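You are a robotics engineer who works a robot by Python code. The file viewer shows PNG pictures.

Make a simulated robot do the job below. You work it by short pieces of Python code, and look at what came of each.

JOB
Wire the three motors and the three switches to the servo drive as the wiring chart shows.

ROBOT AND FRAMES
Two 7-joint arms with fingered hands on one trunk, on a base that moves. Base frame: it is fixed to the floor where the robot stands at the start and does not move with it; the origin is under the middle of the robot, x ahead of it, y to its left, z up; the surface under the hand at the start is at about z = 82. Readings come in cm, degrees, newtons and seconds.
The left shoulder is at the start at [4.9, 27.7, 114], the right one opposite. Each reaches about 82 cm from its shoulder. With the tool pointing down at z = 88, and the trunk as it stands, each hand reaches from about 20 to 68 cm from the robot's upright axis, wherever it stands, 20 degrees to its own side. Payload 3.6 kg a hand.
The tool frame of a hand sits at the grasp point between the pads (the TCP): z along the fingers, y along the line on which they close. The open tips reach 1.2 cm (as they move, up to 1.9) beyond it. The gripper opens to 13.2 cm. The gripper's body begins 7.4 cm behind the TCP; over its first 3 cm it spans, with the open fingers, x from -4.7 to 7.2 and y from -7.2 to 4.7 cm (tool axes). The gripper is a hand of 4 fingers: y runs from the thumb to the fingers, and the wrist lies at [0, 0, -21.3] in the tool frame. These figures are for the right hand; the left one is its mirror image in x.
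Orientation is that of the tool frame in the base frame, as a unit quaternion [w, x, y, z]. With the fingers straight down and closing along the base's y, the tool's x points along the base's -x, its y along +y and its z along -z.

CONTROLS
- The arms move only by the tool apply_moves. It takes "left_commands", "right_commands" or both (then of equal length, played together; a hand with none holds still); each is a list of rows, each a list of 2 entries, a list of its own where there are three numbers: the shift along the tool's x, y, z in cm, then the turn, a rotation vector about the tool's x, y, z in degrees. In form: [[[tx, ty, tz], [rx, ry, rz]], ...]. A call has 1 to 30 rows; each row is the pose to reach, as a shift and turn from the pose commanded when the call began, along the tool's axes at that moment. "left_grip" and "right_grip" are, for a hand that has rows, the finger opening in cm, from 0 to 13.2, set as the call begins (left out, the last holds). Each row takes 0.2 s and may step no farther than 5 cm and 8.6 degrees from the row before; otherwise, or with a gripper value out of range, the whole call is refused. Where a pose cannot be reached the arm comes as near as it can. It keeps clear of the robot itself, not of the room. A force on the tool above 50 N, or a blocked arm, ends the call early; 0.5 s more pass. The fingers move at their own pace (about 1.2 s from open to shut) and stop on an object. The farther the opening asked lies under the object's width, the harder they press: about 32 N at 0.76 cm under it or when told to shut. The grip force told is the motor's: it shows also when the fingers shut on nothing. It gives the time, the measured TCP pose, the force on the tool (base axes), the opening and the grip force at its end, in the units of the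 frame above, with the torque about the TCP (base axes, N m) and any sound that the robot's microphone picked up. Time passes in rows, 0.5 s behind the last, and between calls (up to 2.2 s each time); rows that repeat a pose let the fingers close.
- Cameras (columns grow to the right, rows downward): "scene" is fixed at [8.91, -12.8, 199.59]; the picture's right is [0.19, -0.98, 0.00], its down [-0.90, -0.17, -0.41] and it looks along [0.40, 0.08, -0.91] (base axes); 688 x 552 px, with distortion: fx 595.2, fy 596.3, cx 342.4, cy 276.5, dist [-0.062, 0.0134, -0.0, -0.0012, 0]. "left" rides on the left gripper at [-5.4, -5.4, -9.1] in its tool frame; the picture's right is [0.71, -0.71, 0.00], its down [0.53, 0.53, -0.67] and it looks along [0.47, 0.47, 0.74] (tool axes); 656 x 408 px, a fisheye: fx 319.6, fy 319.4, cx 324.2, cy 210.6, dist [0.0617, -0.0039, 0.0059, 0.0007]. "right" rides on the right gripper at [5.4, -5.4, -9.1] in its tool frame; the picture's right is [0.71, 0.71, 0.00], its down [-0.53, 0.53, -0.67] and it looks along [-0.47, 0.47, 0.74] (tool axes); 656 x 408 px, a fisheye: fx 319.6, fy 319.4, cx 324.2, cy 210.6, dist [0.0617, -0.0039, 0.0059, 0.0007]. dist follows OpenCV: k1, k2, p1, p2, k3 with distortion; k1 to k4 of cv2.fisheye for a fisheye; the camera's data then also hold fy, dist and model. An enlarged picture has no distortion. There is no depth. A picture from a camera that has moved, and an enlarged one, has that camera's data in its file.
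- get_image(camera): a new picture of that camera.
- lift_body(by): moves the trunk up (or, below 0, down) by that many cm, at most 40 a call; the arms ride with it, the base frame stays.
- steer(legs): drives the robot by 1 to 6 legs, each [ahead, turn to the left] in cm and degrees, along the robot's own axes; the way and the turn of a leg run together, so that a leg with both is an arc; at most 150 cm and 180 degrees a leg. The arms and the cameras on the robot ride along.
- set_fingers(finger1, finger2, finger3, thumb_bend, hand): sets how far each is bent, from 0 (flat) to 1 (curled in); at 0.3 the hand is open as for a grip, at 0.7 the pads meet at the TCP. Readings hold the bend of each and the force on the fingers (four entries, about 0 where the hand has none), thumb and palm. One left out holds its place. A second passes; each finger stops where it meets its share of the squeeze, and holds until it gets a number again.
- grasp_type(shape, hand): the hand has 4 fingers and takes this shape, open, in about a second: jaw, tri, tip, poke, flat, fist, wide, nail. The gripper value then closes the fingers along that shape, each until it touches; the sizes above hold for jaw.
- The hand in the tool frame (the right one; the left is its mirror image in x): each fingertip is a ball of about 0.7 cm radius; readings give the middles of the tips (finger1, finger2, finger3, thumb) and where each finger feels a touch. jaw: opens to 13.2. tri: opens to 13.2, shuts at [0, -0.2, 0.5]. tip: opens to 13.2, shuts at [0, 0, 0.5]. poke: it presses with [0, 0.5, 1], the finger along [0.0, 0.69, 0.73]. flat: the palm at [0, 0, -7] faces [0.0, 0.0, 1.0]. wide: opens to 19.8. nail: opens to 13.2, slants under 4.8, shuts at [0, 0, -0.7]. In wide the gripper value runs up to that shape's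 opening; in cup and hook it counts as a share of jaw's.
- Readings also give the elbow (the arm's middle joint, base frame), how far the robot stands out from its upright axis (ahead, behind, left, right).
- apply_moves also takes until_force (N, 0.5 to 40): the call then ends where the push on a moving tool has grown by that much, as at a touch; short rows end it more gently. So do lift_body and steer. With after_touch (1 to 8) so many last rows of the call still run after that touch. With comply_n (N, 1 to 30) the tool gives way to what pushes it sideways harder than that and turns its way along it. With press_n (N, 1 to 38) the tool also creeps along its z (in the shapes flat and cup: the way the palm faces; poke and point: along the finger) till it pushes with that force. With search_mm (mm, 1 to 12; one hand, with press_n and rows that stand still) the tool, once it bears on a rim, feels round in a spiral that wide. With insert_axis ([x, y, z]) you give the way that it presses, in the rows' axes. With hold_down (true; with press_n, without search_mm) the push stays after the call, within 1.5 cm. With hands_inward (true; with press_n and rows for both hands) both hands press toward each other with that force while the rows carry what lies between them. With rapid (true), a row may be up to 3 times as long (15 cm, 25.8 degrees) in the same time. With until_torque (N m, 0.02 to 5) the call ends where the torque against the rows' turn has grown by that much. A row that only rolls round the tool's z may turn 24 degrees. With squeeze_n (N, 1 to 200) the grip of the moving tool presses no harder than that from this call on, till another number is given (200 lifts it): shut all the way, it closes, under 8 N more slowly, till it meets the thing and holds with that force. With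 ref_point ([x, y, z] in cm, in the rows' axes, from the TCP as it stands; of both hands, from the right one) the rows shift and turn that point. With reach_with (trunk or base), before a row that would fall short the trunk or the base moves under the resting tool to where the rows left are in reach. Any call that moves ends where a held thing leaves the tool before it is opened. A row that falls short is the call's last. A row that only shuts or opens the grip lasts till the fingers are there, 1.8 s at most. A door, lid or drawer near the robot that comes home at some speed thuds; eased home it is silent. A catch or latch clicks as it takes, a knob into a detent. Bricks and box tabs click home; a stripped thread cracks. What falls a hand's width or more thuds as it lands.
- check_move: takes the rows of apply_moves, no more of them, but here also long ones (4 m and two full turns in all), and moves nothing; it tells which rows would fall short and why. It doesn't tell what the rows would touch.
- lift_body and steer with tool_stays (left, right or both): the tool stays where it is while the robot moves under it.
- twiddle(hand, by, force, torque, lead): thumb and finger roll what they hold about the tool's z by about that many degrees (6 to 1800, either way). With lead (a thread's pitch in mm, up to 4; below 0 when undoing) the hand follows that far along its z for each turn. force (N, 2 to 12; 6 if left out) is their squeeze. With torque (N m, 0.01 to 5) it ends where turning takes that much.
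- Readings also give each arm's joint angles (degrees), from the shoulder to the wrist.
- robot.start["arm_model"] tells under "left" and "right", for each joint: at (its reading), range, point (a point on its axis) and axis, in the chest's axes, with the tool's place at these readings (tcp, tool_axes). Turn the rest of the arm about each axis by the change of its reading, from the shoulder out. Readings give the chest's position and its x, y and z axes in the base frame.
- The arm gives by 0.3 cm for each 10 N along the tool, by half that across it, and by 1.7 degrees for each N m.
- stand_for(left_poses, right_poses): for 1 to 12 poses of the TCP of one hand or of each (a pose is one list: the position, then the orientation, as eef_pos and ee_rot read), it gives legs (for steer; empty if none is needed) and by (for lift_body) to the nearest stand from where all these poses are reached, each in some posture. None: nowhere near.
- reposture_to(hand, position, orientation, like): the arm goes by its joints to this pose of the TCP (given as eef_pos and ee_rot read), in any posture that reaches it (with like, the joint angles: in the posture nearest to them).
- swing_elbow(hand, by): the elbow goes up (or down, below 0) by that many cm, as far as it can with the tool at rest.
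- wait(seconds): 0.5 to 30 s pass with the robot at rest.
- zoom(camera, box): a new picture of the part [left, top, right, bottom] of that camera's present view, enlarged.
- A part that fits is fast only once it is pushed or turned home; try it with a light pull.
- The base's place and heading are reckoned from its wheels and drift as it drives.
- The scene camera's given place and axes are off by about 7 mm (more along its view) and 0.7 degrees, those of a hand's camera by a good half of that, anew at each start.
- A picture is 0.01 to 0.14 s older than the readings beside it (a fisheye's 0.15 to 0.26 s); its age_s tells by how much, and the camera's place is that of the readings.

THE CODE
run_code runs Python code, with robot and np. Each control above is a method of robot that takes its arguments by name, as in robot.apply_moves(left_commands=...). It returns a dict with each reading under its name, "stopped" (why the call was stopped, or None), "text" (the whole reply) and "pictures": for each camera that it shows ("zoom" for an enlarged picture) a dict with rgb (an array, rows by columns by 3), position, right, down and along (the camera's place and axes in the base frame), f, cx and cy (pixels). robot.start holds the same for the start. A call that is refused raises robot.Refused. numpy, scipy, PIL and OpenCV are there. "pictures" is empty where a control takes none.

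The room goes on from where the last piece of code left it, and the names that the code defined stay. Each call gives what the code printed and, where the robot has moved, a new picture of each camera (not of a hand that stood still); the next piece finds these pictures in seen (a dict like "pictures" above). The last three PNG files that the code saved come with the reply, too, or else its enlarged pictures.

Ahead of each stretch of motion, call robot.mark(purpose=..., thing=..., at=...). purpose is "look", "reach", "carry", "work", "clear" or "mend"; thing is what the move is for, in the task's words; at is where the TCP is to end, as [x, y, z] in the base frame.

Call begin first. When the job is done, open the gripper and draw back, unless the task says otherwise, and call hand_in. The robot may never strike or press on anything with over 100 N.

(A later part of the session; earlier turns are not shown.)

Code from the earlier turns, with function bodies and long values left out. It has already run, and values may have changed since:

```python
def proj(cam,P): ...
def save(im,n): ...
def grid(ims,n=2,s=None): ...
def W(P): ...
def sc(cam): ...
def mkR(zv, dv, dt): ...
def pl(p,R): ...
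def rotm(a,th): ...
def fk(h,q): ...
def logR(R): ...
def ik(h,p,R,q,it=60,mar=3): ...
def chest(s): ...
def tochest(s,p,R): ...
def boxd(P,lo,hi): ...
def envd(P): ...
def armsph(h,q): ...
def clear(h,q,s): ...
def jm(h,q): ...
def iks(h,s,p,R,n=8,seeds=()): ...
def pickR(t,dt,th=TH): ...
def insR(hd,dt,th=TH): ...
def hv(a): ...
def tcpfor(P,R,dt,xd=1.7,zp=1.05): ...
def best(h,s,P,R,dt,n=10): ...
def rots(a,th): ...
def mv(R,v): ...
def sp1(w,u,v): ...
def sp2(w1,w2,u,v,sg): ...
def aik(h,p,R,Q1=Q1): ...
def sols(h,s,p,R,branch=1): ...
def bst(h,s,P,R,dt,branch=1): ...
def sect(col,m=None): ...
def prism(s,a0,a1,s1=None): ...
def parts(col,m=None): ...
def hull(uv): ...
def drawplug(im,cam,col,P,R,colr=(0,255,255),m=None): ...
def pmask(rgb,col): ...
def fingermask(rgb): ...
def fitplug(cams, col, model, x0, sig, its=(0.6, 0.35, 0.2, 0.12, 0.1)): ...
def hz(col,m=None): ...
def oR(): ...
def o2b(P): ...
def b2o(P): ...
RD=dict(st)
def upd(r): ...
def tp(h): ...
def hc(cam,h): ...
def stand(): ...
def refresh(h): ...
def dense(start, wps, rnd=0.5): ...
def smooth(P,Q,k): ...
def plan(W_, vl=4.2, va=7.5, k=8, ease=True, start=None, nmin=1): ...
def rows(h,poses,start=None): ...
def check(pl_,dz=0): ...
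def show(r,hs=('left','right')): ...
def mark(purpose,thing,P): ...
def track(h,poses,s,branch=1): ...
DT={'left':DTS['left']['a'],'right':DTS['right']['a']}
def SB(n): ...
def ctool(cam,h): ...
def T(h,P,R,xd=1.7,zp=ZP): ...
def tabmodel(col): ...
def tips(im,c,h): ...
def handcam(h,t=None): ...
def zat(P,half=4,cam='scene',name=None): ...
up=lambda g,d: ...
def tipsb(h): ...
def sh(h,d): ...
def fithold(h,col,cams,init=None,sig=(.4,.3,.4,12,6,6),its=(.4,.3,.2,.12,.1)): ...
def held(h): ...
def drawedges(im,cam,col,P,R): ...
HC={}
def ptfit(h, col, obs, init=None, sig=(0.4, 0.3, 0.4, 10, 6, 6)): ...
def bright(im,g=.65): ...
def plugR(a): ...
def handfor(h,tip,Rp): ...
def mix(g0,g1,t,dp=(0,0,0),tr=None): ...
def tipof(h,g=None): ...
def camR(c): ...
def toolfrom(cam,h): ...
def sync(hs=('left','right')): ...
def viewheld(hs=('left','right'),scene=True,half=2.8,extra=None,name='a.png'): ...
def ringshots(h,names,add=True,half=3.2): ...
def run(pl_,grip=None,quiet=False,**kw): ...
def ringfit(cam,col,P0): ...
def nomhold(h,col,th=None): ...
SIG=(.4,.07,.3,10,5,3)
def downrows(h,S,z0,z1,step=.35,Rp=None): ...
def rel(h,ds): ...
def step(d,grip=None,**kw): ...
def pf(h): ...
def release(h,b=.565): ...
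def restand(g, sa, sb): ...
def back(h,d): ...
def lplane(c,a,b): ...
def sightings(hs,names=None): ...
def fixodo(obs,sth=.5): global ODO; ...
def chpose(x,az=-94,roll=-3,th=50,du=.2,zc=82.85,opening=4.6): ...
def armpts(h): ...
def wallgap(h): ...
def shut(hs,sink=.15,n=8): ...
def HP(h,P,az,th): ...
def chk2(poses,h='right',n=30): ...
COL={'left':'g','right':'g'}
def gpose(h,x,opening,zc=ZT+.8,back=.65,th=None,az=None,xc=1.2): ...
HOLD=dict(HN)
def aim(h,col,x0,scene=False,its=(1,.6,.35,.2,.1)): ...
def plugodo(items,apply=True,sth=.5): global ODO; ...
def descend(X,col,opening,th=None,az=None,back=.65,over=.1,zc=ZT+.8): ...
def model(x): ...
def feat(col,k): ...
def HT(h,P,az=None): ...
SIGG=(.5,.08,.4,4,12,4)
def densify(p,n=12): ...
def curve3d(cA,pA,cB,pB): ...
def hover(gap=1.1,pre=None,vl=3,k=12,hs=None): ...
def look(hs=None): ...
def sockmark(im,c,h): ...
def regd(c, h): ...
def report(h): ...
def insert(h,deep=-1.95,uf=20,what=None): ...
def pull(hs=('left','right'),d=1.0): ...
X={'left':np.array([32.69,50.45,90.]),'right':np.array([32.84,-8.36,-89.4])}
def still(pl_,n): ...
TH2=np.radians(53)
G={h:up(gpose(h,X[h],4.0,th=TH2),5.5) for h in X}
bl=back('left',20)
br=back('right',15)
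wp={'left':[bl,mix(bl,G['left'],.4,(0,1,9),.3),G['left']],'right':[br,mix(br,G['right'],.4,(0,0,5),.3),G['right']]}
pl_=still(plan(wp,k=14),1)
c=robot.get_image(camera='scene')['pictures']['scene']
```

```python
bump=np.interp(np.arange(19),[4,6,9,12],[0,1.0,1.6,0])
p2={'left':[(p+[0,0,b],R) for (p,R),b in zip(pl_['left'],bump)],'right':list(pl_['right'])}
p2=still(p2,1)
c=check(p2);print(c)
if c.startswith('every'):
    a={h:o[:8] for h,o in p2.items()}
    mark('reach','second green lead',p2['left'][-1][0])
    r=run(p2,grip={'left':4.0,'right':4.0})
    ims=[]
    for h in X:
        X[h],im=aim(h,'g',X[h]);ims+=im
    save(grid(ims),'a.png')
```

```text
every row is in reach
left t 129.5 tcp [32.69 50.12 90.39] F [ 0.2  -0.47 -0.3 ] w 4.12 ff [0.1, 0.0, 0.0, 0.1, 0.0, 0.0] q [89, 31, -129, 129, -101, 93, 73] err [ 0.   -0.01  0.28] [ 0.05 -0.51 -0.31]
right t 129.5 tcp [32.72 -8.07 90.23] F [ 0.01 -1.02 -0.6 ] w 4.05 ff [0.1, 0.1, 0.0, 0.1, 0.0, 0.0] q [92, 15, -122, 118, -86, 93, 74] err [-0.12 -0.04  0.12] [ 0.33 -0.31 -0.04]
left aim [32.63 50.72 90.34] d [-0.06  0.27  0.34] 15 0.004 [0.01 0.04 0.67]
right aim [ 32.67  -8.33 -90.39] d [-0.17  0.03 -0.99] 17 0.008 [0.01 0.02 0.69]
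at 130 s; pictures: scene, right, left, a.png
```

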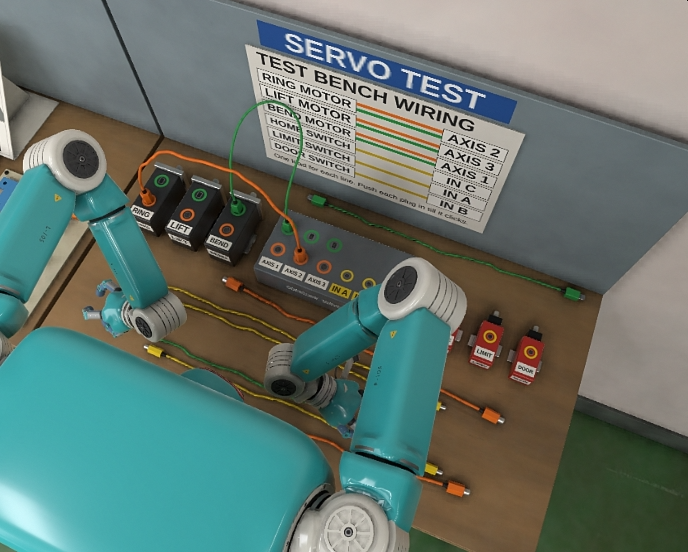

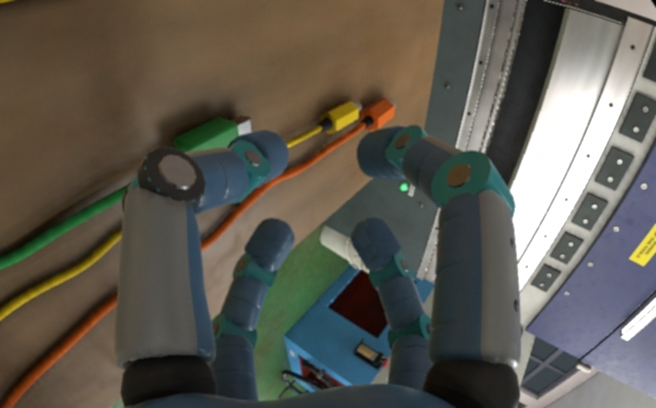

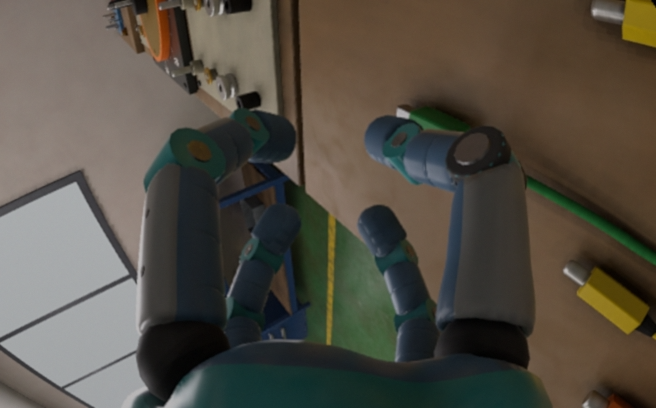

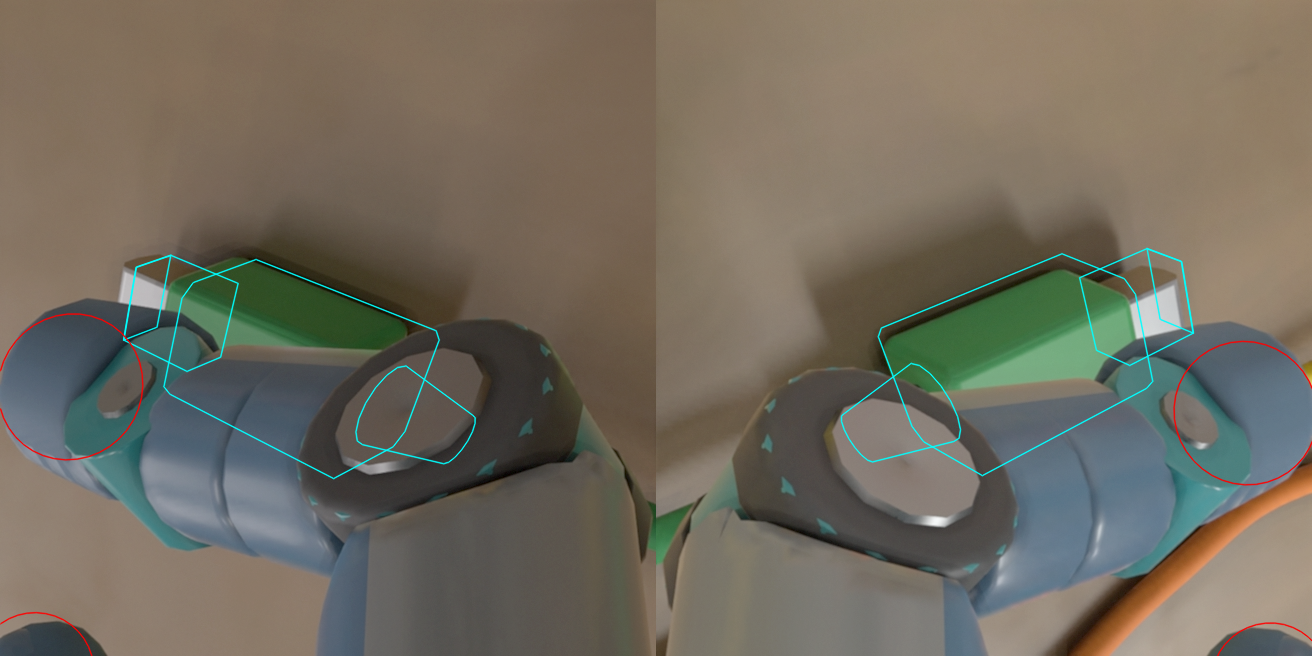

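```python
mark('reach','second green lead',gpose('left',X['left'],4.0,th=TH2)[0])
X=descend(X,'g',4.0,th=TH2)
print(feat('g','c+++'),feat('g','tip'),feat('g','rel'))
```

```text
STOPPED stopped in row 12 (right hand): the force on the tool changed by as much as was asked; the commanded pose now lies on the row's line, as far along as the tool got
left_touch [None, None, [3.17, -0.45, 0.87], [0.44, -2.73, 1.27]]
left t 133.0 tcp [32.61 50.39 84.37] F [-0.45  0.21  0.3 ] w 4.12 ff [0.0, 0.0, 0.3, 0.0, 0.6, 0.0] q [81, 28, -132, 119, -105, 90, 72] err [-0.02  0.01 -0.14] [-0.3   0.28  0.43]
right t 133.0 tcp [32.57 -7.89 84.55] F [-2.11  0.78  3.3 ] w 4.03 ff [0.0, 0.0, 0.0, 0.0, 0.0, 0.0] q [84, 10, -126, 108, -90, 91, 72] err [-0.09  0.11  0.05] [ 0.08  0.14 -0.12]
left aim [32.87 50.54 92.16] d [ 0.24 -0.17  1.82] 5 0.021 [0.06 0.06 2.85]
left tips z [82.49 82.53] along -0.86 lateral 0.31
right aim [ 32.78  -8.01 -89.49] d [0.11 0.32 0.9 ] 18 0.016 [0.02 0.03 1.08]
right tips z [82.75 82.85] along -0.77 lateral -0.22
[1.38 0.78 0.78] [2.7 0.  0. ] [-2.48  0.    0.  ]
at 133 s; pictures: scene, right, left, a.png
```

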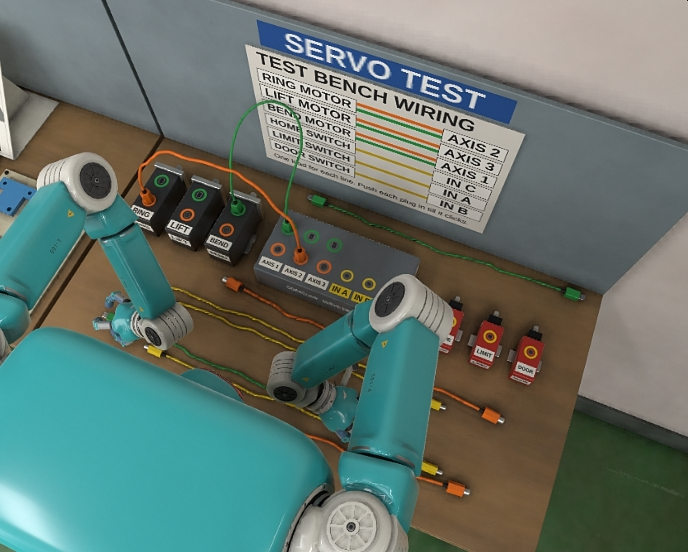

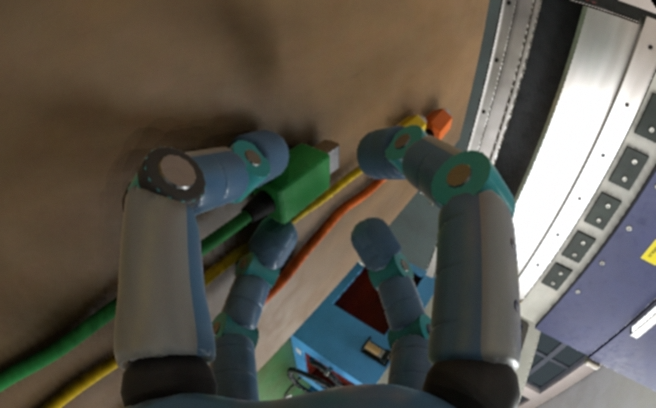

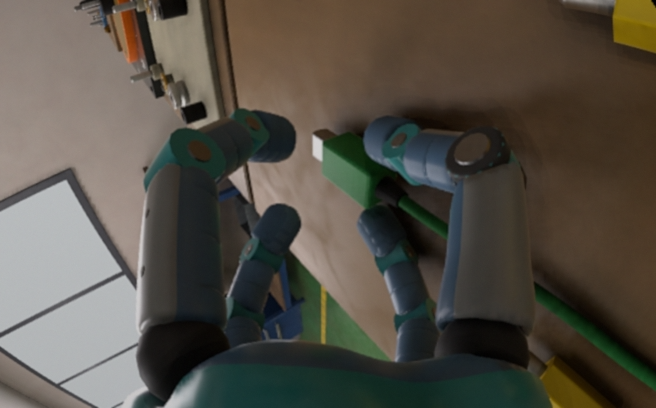

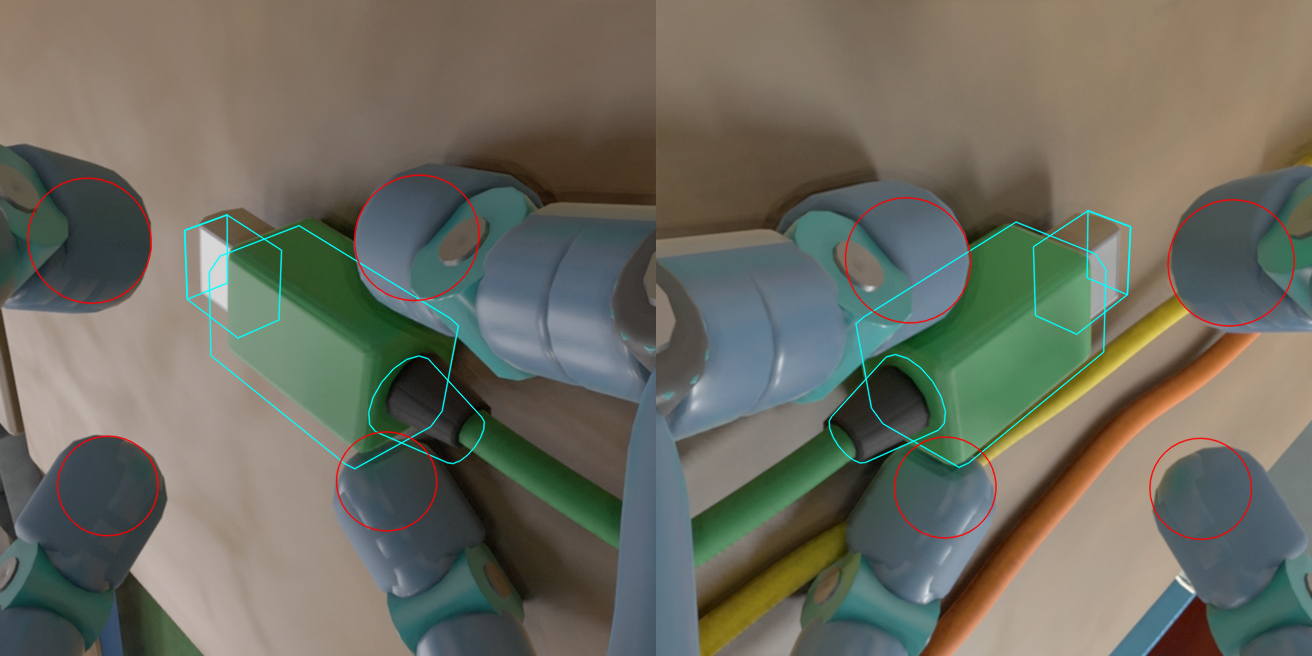

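```python
for h in ('left','right'):
    c=handcam(h);print(h,c['position'],wallgap(h),tipsb(h))
c=zat((36,-2,85),12);save(bright(c['rgb']),'a.png')
print(RD['right_contact_force'],RD.get('right_torque'),[k for k in RD])
```

```text
left [40.02 43.21 90.06] (np.float64(40.45702112009257), array([ 43.21,  49.3 , 119.14]), array([32.87, 33.44, 97.25])) [[34.45 51.97 85.52]
 [30.67 51.92 85.68]
 [30.68 49.63 82.49]
 [34.5  49.72 82.53]]
right [40.17 -1.02 89.86] (np.float64(40.53598001342588), array([ 43.41,  -7.39, 118.62]), array([32.77,  9.11, 97.36])) [[34.4  -9.35 85.71]
 [30.72 -9.38 85.67]
 [30.74 -7.25 82.85]
 [34.37 -7.23 82.75]]
[-1.9, 1.2, 3.3] [0.07, 0.13, -0.01] ['stopped', 'text', 't', 'left_eef_pos', 'left_ee_rot', 'left_contact_force', 'left_torque', 'left_width', 'left_finger_force', 'left_shape', 'left_bend', 'left_finger forces', 'left_fingertips', 'left_joint angles', 'left_elbow', 'right_eef_pos', 'right_ee_rot', 'right_contact_force', 'right_torque', 'right_width', 'right_finger_force', 'right_shape', 'right_bend', 'right_finger forces', 'right_fingertips', 'right_joint angles', 'right_elbow', 'trunk travel left (down, up)', 'robot x, y, heading', 'stands out', 'chest position', 'chest axes', 'pictures', 'arm_model', "left joints allow a turn about the tool's z of", "right joints allow a turn about the tool's z of", 'left_touch', 'right_touch', 'stopped in row 13 (right hand)', 'left_mean force', 'right_mean force', 'heard', 'stopped in row 18 (right hand)', 'stopped in row 7 (right hand)', 'stopped in row 12 (right hand)']
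at 133 s; pictures: a.png
```

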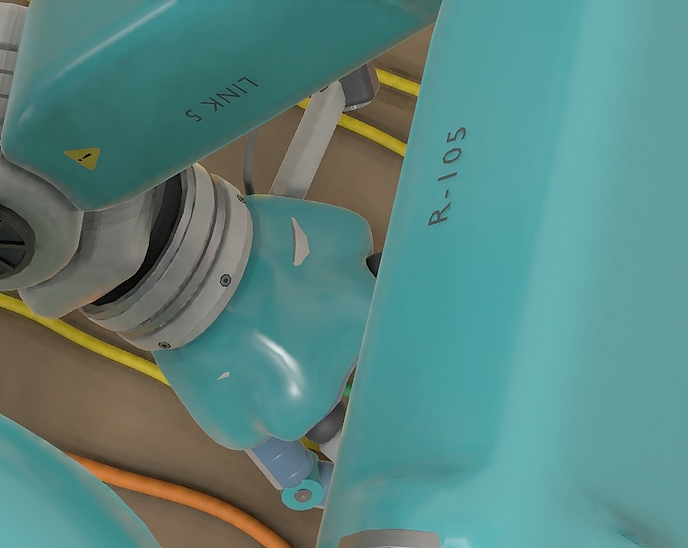

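```python
mark('reach','second green lead',tp('left')[0])
r=step({'left':[[0,0,0]]*8,'right':[[0,0,-.05]]*8},grip={'left':0,'right':0})
for k in range(3):
    if all(sorted(RD[h+'_finger forces'])[-2]>15 for h in X): break
    r=upd(robot.wait(seconds=.6));sync(list(X));print('waited',[RD[h+'_finger forces'] for h in X])
for h in X:
    print(h,RD[h+'_fingertips'],RD.get(h+'_touch'));COL[h]='g';HOLD[h]=nomhold(h,'g',TH2)
viewheld(scene=False)
print(SIG,SIGG)
```

```text
left_mean force [0.01, -0.42, -0.1]
right_mean force [0.1, -0.17, 2.67]
left t 135.7 tcp [32.59 50.36 84.36] F [-0.69 -1.07 -0.3 ] w 1.86 ff [0.0, 0.0, 35.0, 0.0, 36.2, 0.1]
right t 135.7 tcp [32.73 -7.93 84.81] F [-0.37 -1.61  6.  ] w 1.52 ff [0.0, 0.0, 35.3, 0.0, 30.6, 0.0]
left [[-0.48, 0.01, 0.45], [-0.01, 0.24, 0.28], [1.97, 0.07, 0.48], [0.02, -1.49, 0.31]] [None, None, [1.63, -0.17, 0.55], [0.2, -1.39, 0.39]]
right [[0.15, -0.02, 0.77], [-0.06, 0.61, 0.68], [-1.78, 0.0, 0.4], [0.0, -1.63, 0.28]] [None, None, [-1.62, -0.26, 0.73], [-0.16, -1.54, 0.45]]
(0.4, 0.07, 0.3, 10, 5, 3) (0.5, 0.08, 0.4, 4, 12, 4)
at 136 s; pictures: scene, right, left, a.png
```

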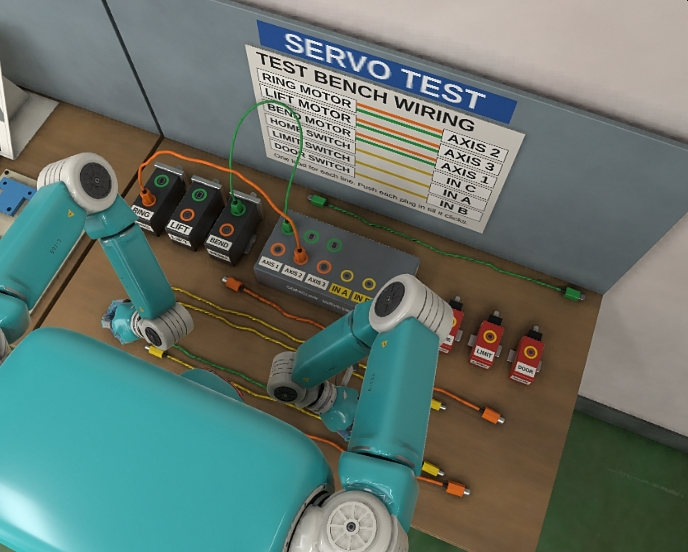

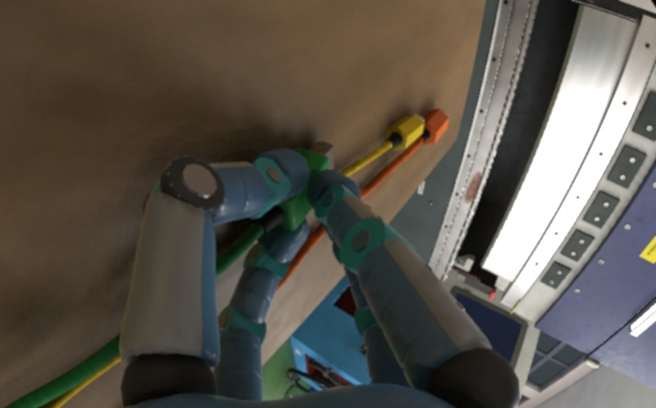

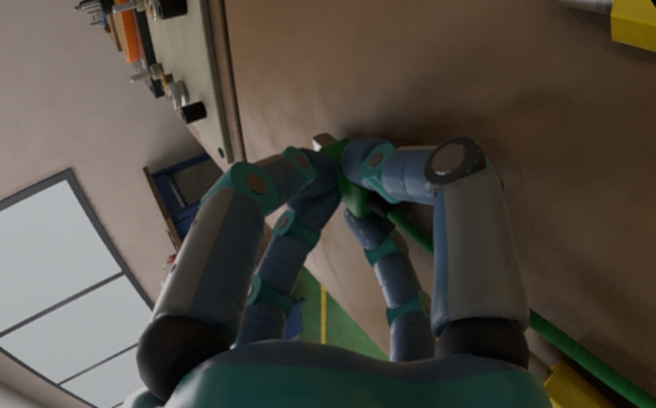

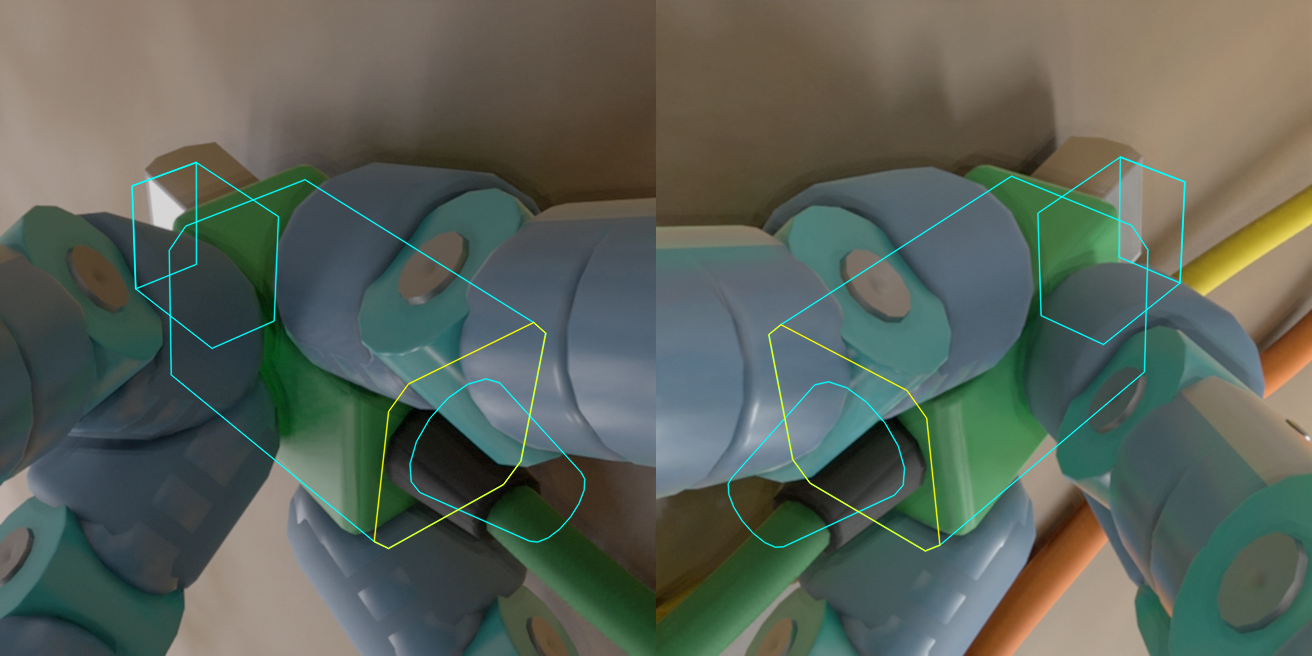

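```python
TG={'left':'RINGg','right':'A2g'};AZ={'left':-90,'right':90}
mark('carry','green lead of the RING motor',SB('RINGg')+[0,0,3])
r=step({'left':[[0,-.1,.8],[0,-.3,2.2],[0,-.6,4]],'right':[[0,.1,.8],[0,.3,2.2],[0,.6,4]]})
viewheld(scene=False)
```

```text
left t 136.8 tcp [32.41 49.84 88.39] F [0.37 0.18 0.1 ] w 1.86 ff [0.0, 0.0, 35.4, 0.0, 36.6, 0.0]
right t 136.8 tcp [32.67 -7.54 88.62] F [ 0.02 -0.1   0.  ] w 1.52 ff [0.1, 0.1, 23.7, 0.0, 21.5, 0.0]
at 137 s; pictures: scene, right, left, a.png
```

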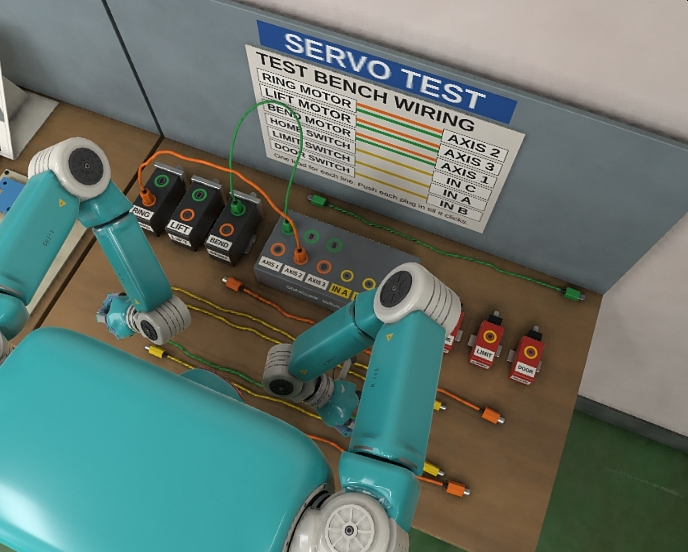

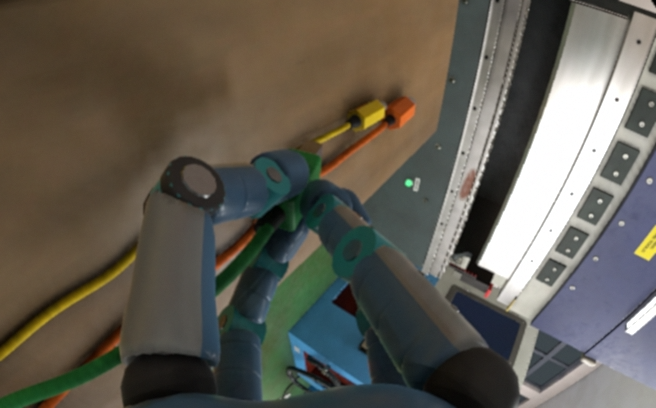

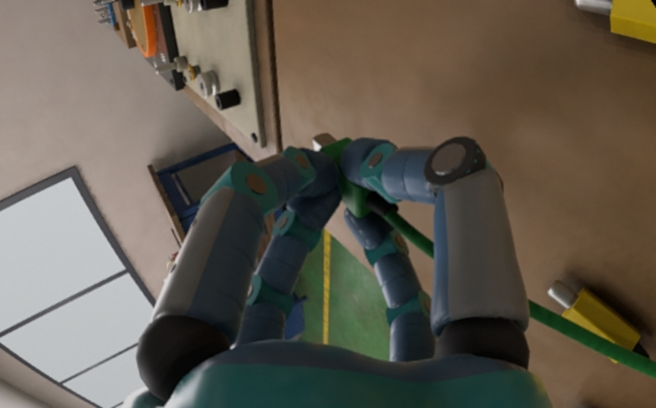

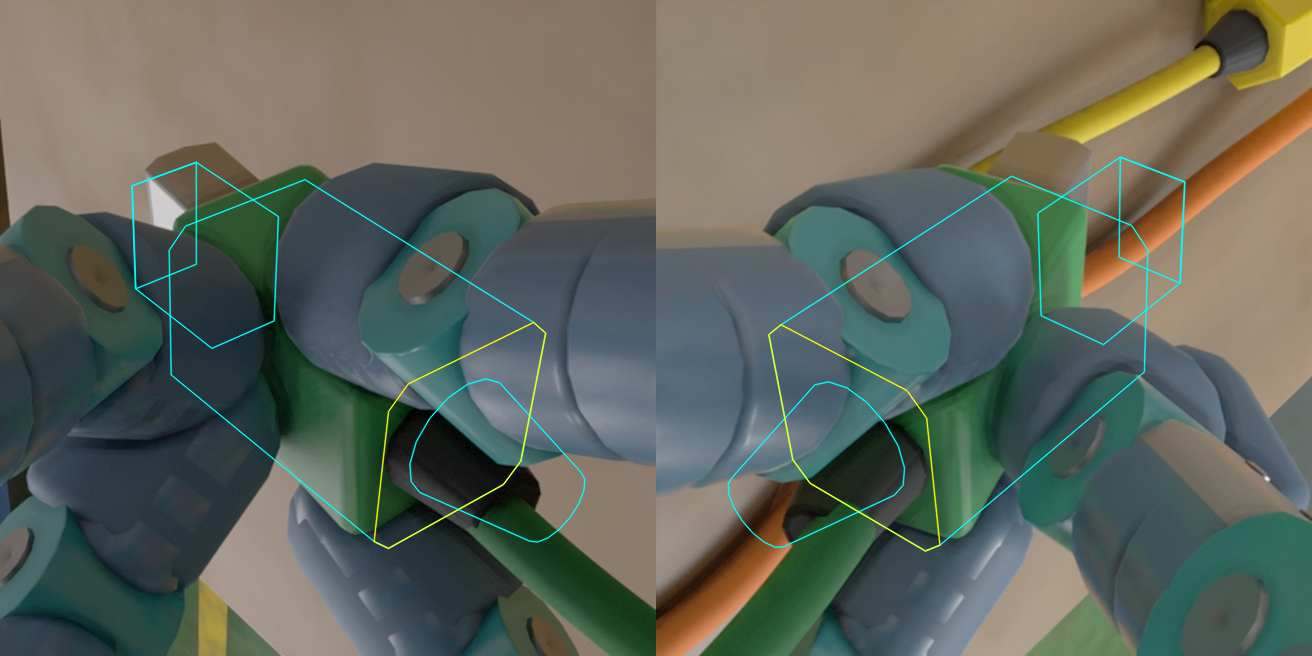

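```python
def labs(h,c,names):
    Pp,Rp=held(h);return {n:proj(c,Pp+Rp@feat(COL[h],n))[0].round().astype(int).tolist() for n in names}
print(labs('left',HC['left'][1],['c+-+','c--+','c-++','c+--','q-+','q--','rel']))
print(labs('right',HC['right'][1],['c+++','c-++','c--+','c++-','q++','q+-','rel']))
save(grid([bright(HC[h][1]['rgb']) for h in ('left','right')]),'a.png')
```

```text
{'c+-+': [179, 239], 'c--+': [393, 394], 'c-++': [376, 543], 'c+--': [316, 186], 'q-+': [138, 190], 'q--': [201, 167], 'rel': [555, 506]}
{'c+++': [481, 239], 'c-++': [265, 400], 'c--+': [281, 546], 'c++-': [344, 182], 'q++': [522, 186], 'q+-': [459, 162], 'rel': [101, 512]}
at 137 s; pictures: a.png
```

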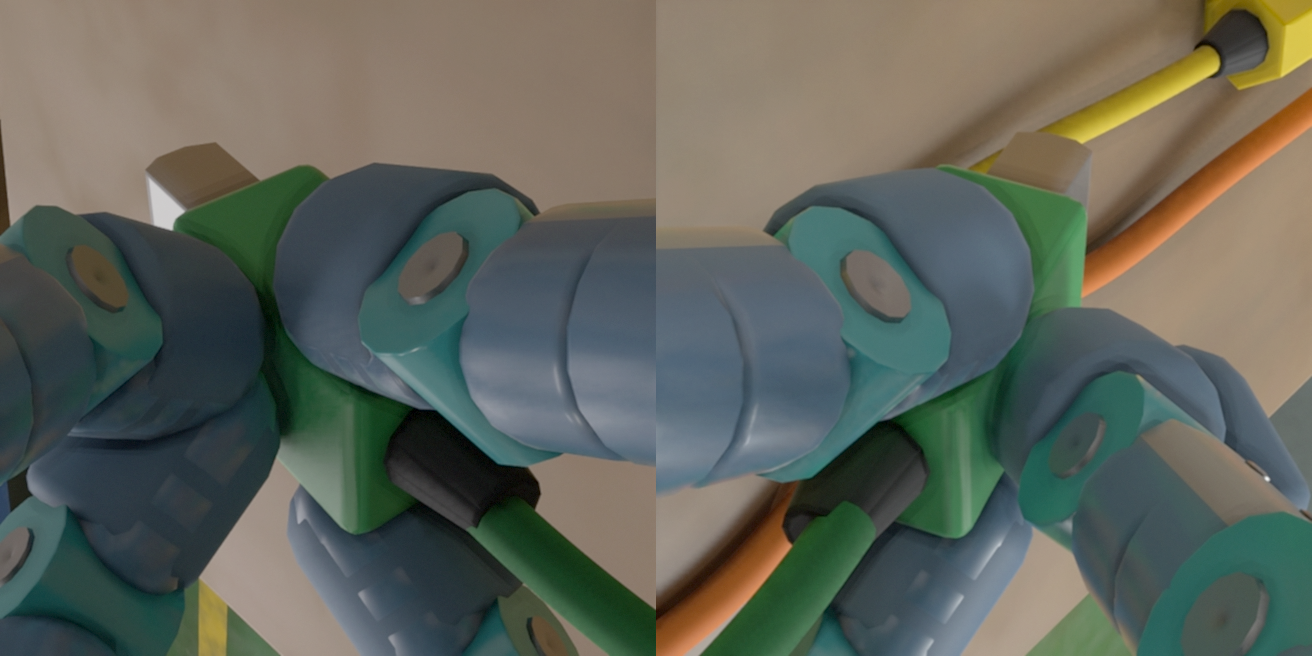

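```python
cl,cr=HC['left'][1],HC['right'][1]
HOLD['left']=ptfit('left','g',[(cl,'c+-+',(178,222),.04),(cl,'c-++',(354,531),.04),(cl,'c+--',(308,166),.05),(cl,'q-+',(149,172),.04),(cl,'q--',(215,146),.05),(cl,'rel',(510,497),.07)],init=nomhold('left','g',TH2),sig=SIGG)
HOLD['right']=ptfit('right','g',[(cr,'c+++',(1082-656,207),.04),(cr,'c-++',(950-656,402),.07),(cr,'c--+',(960-656,535),.04),(cr,'c++-',(945-656,166),.05),(cr,'q++',(1088-656,151),.04),(cr,'q+-',(1020-656,134),.05),(cr,'rel',(828-656,527),.07)],init=nomhold('right','g',TH2),sig=SIGG)
viewheld(scene=False)
g0={h:tp(h) for h in TG}
def at_tip(h,P,R): return (np.array(P,float)-R@(HOLD[h][0]+HOLD[h][1]@feat(COL[h],'tip')),R)
gi={h:HT(h,SB(TG[h])) for h in TG}
def rt(h,t): return mix(g0[h],gi[h],t)[1]
PRE={'left':[at_tip('left',(43,56,97),rt('left',.5)),at_tip('left',(54,60,98.5),rt('left',.95)),HT('left',(63.4,58,96))],
     'right':[at_tip('right',(43,2,97),rt('right',.5)),at_tip('right',(54,12.5,98.5),rt('right',.95)),HT('right',(63.5,15.5,96))]}
g={h:HT(h,SB(TG[h])+[0,0,1.1]) for h in TG}
p2=plan({h:PRE[h]+[g[h]] for h in TG},vl=3.5,k=12);print(check(p2),len(p2['left']))
def relp(h,P,R): return P+R@(HOLD[h][0]+HOLD[h][1]@feat(COL[h],'rel'))
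print([round(np.linalg.norm(relp('left',*a)-relp('right',*b)),1) for a,b in zip(p2['left'],p2['right'])], np.linalg.norm(relp('left',*g0['left'])-relp('right',*g0['right'])))
for h in TG: print(h,gi[h][1][:,2])
```

```text
left fit [ 0.23  0.   -0.08 -3.86  5.37 -0.33] sd [0.08 0.07 0.07 2.   1.   1.12] res [0.04, 0.03, 0.1, 0.02, 0.02, 0.06]
right fit [ 0.03 -0.04 -0.26  3.85 16.83  0.87] sd [0.07 0.07 0.07 1.7  0.78 1.03] res [0.05, 0.09, 0.03, 0.14, 0.03, 0.01, 0.14]
every row is in reach 18
[np.float64(52.6), np.float64(51.7), np.float64(50.7), np.float64(49.7), np.float64(48.8), np.float64(48.0), np.float64(47.4), np.float64(47.1), np.float64(46.9), np.float64(46.8), np.float64(46.7), np.float64(46.2), np.float64(45.2), np.float64(43.8), np.float64(41.8), np.float64(39.2), np.float64(37.0), np.float64(36.1)] 53.16511452335594
left [-0.04 -0.52 -0.85]
right [-0.05  0.34 -0.94]
at 137 s; pictures: scene, a.png
```

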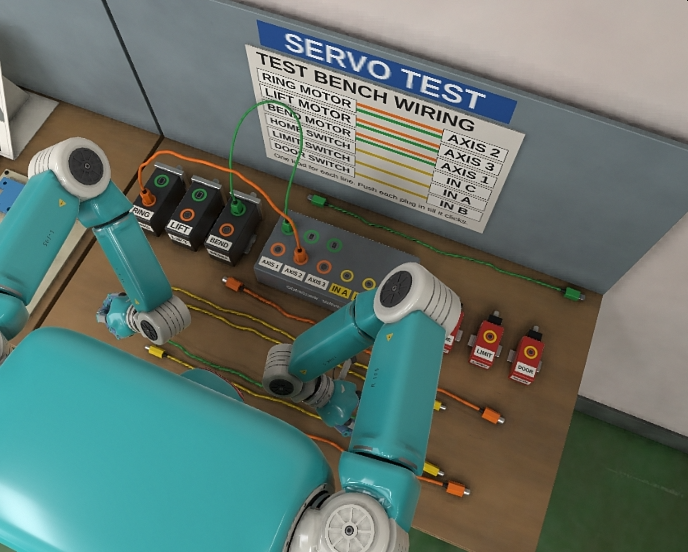

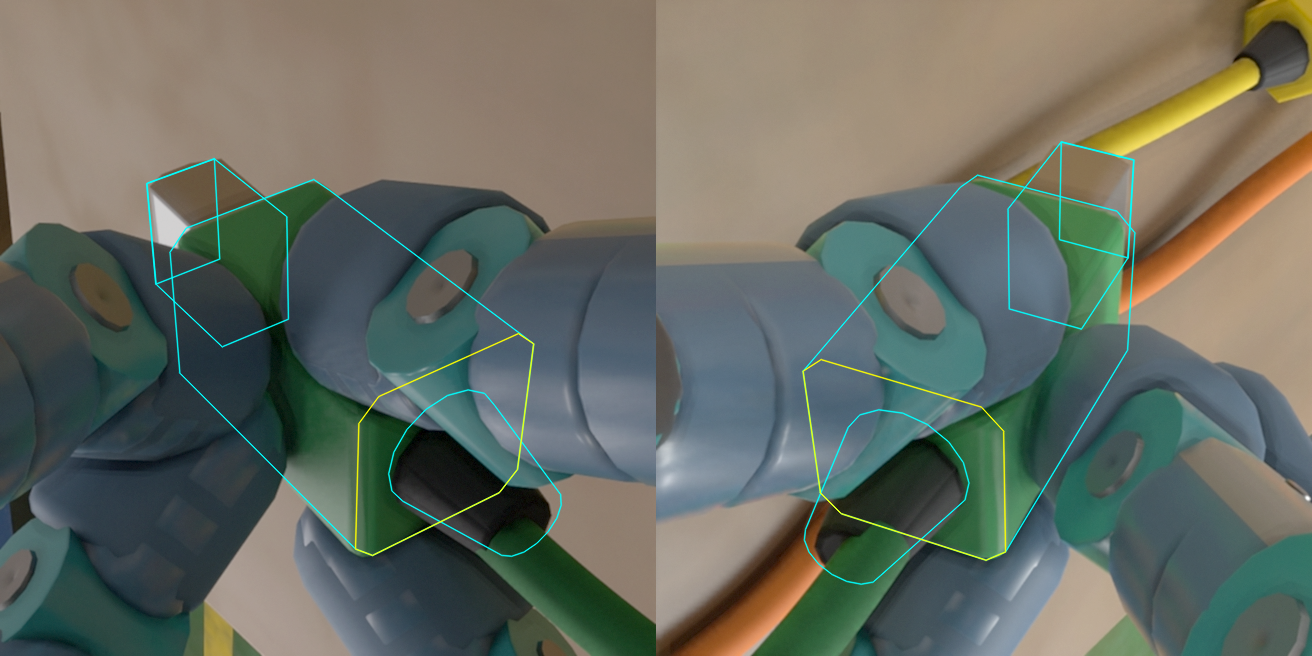

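```python
mark('carry','green lead of the RING motor',g['left'][0])
hover(1.1,pre=PRE,vl=3.5)
```

```text
every row is in reach 18
left_touch [None, None, [1.68, -0.08, 0.53], [0.24, -1.3, 0.31]]
right_touch [None, None, [-2.23, -0.4, 1.39], None]
left t 140.9 tcp [63.88 56.16 93.14] F [ 0.13  0.85 -0.4 ] w 1.85 ff [0.0, 0.0, 37.6, 0.0, 37.6, 0.1] q [74, 53, -103, 38, -30, 76, -66] err [ 0.19 -0.31 -0.26] [0.44 0.34 0.07]
right t 140.9 tcp [63.69 17.51 93.16] F [ 0.15 -0.68  0.4 ] w 0.0 ff [0.0, 0.1, 2.7, 0.0, 0.0, 0.0] q [82, 14, -83, 46, -73, 65, -6] err [-0.05  0.31 -0.31] [-0.3   0.39 -0.04]
left RINGg ring (array([63.46, 55.23, 89.04]), np.float64(1.5528390384545796), 44) model [63.38 54.94 89.04] tip-ring [ 0.1  -0.56  0.83] axis [-0.01  0.01 -1.  ] [-1.   -0.    0.01]
right A2g ring (array([63.3 , 19.02, 88.96]), np.float64(1.6058135682016552), 66) model [63.51 18.86 88.96] tip-ring [0.14 0.14 0.78] axis [-0.01 -0.01 -1.  ] [ 1.   -0.   -0.01]
at 141 s; pictures: scene, right, left, a.png
```

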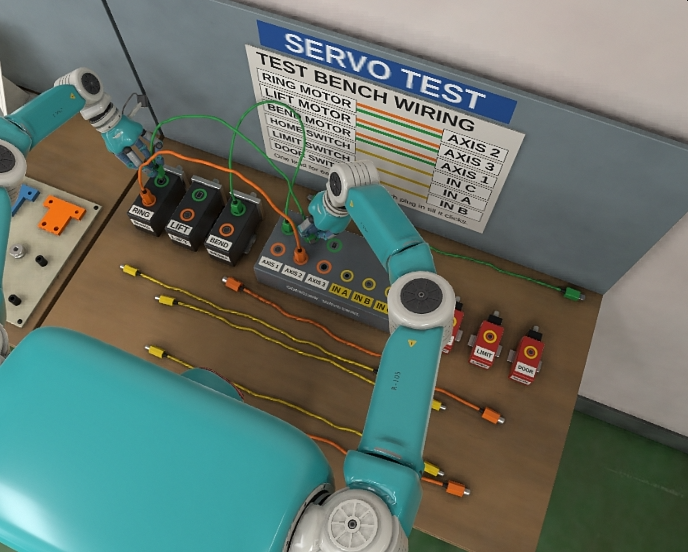

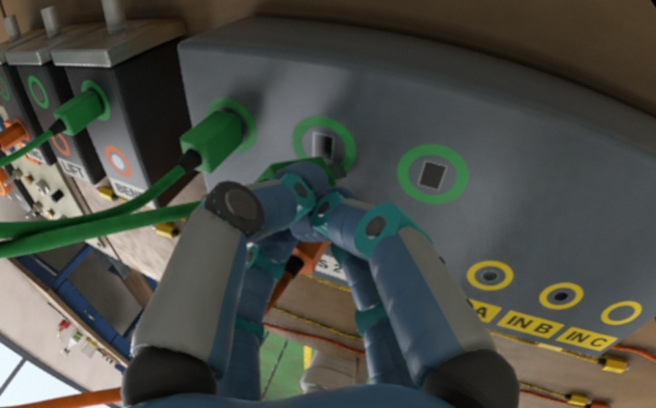

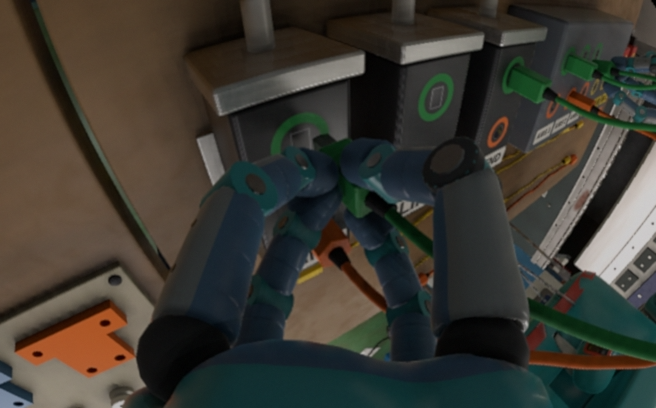

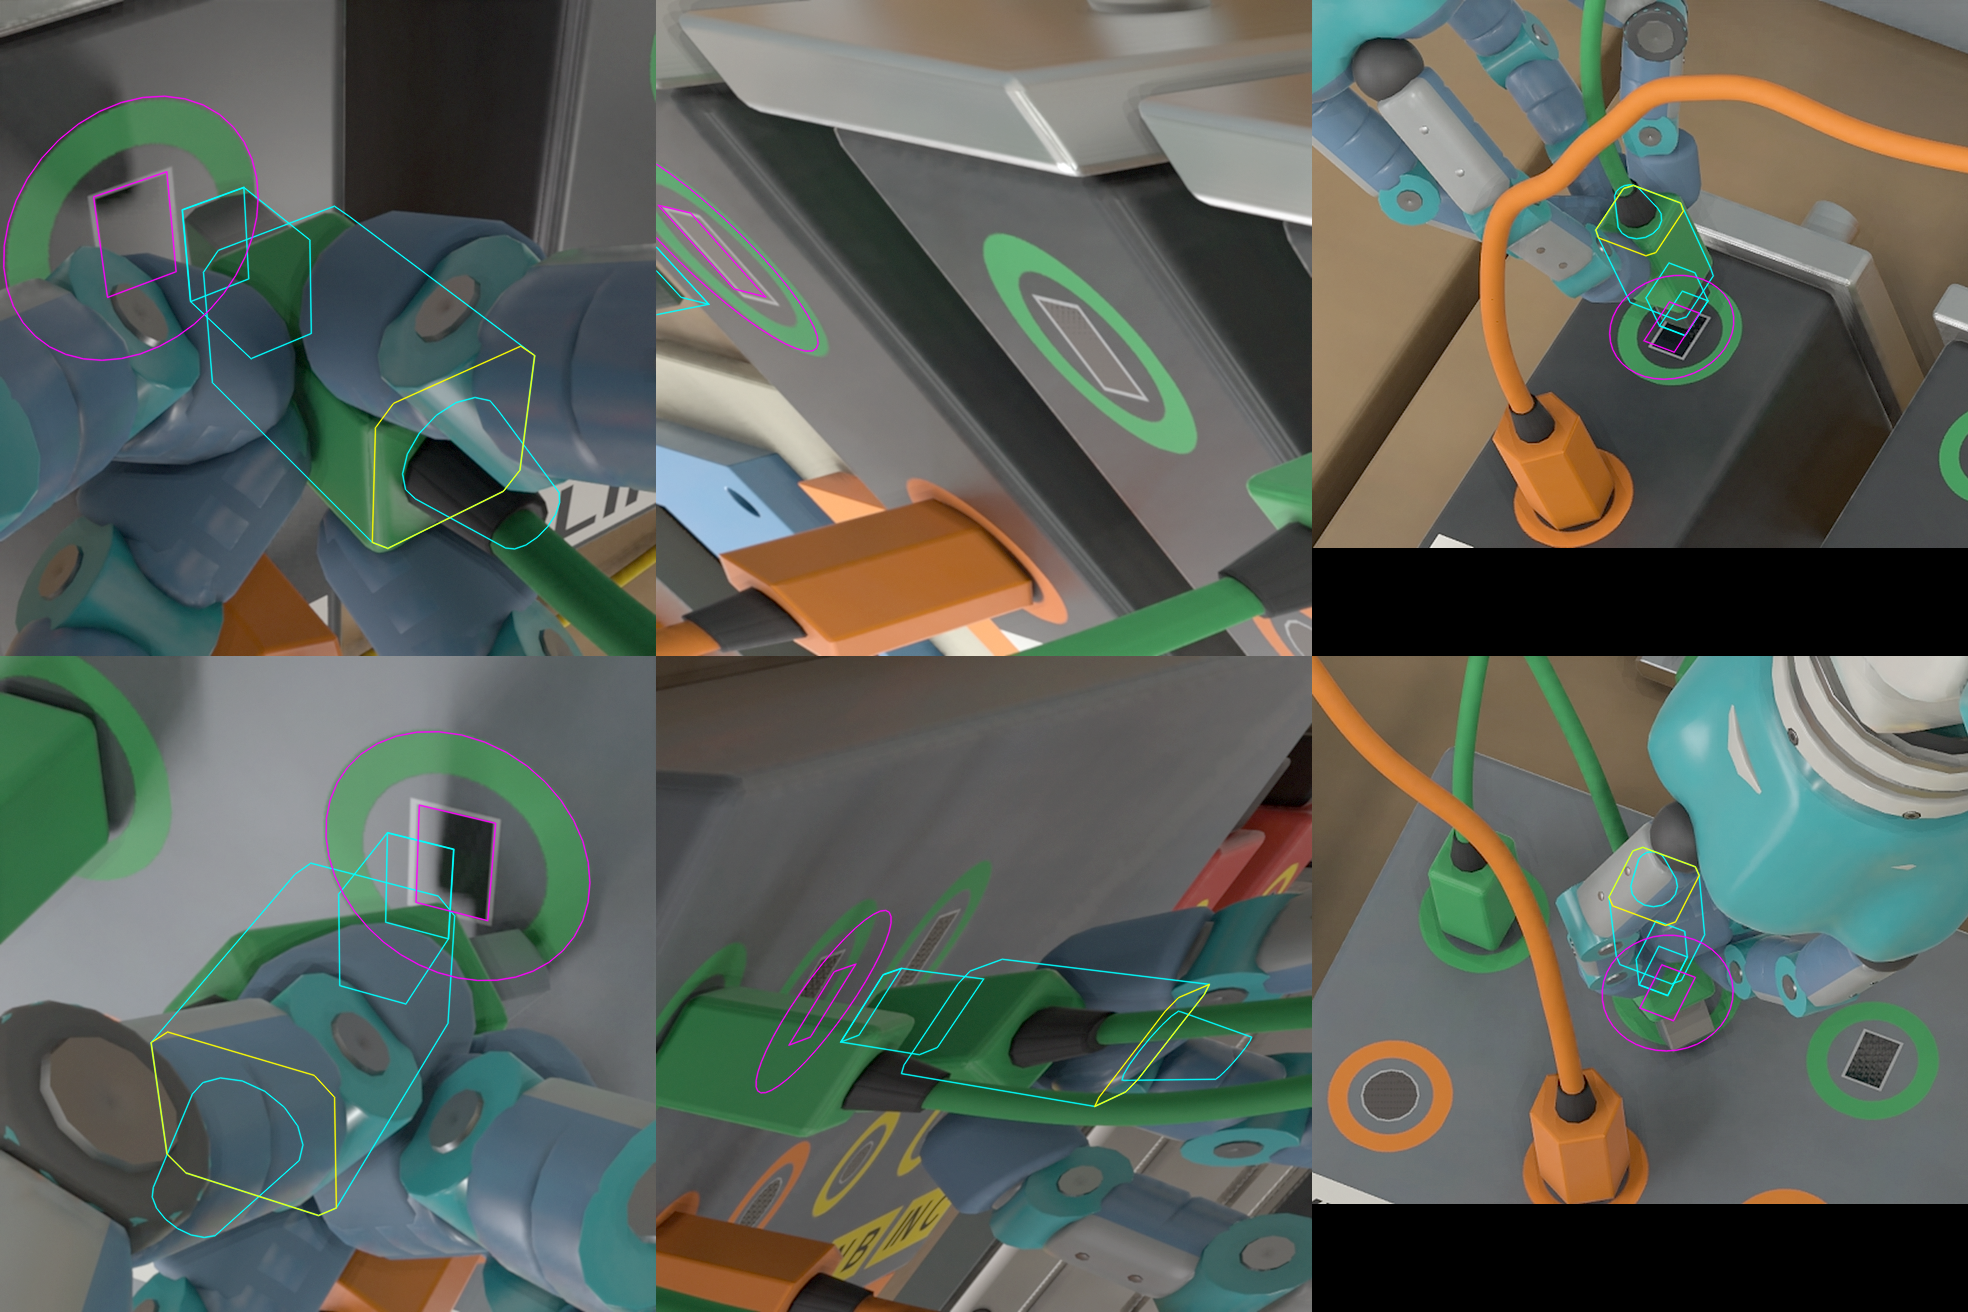

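```python
P=np.array([63,19,91.])
c1=zat(P,7);c2=zat(P,6,'right');c3=zat(P,8,'left')
ims=[tips(bright(c['rgb']),c,'right') for c in (c1,c2,c3)]
ims=[im[:656,:656] if im.shape[0]>600 else np.pad(im[:,:656],((0,656-im.shape[0]),(0,0),(0,0))) for im in ims]
save(grid(ims,3),'a.png')
print(tipsb('right'),RD['right_fingertips'],RD['right_bend'],RD['right_touch'])
c4=zat((63,35,100),28);save(bright(c4['rgb']),'b.png')
```

```text
[[63.33 17.79 93.23]
 [63.06 17.12 92.2 ]
 [62.02 19.1  93.15]
 [64.32 18.38 92.68]] [[-0.45, 0.03, 0.04], [0.03, 0.91, 0.8], [-2.22, 0.0, 0.63], [0.06, -0.93, 0.71]] [0.75, 0.67, 0.6, 0.7] [None, None, [-2.23, -0.4, 1.39], None]
at 141 s; pictures: a.png, b.png
```

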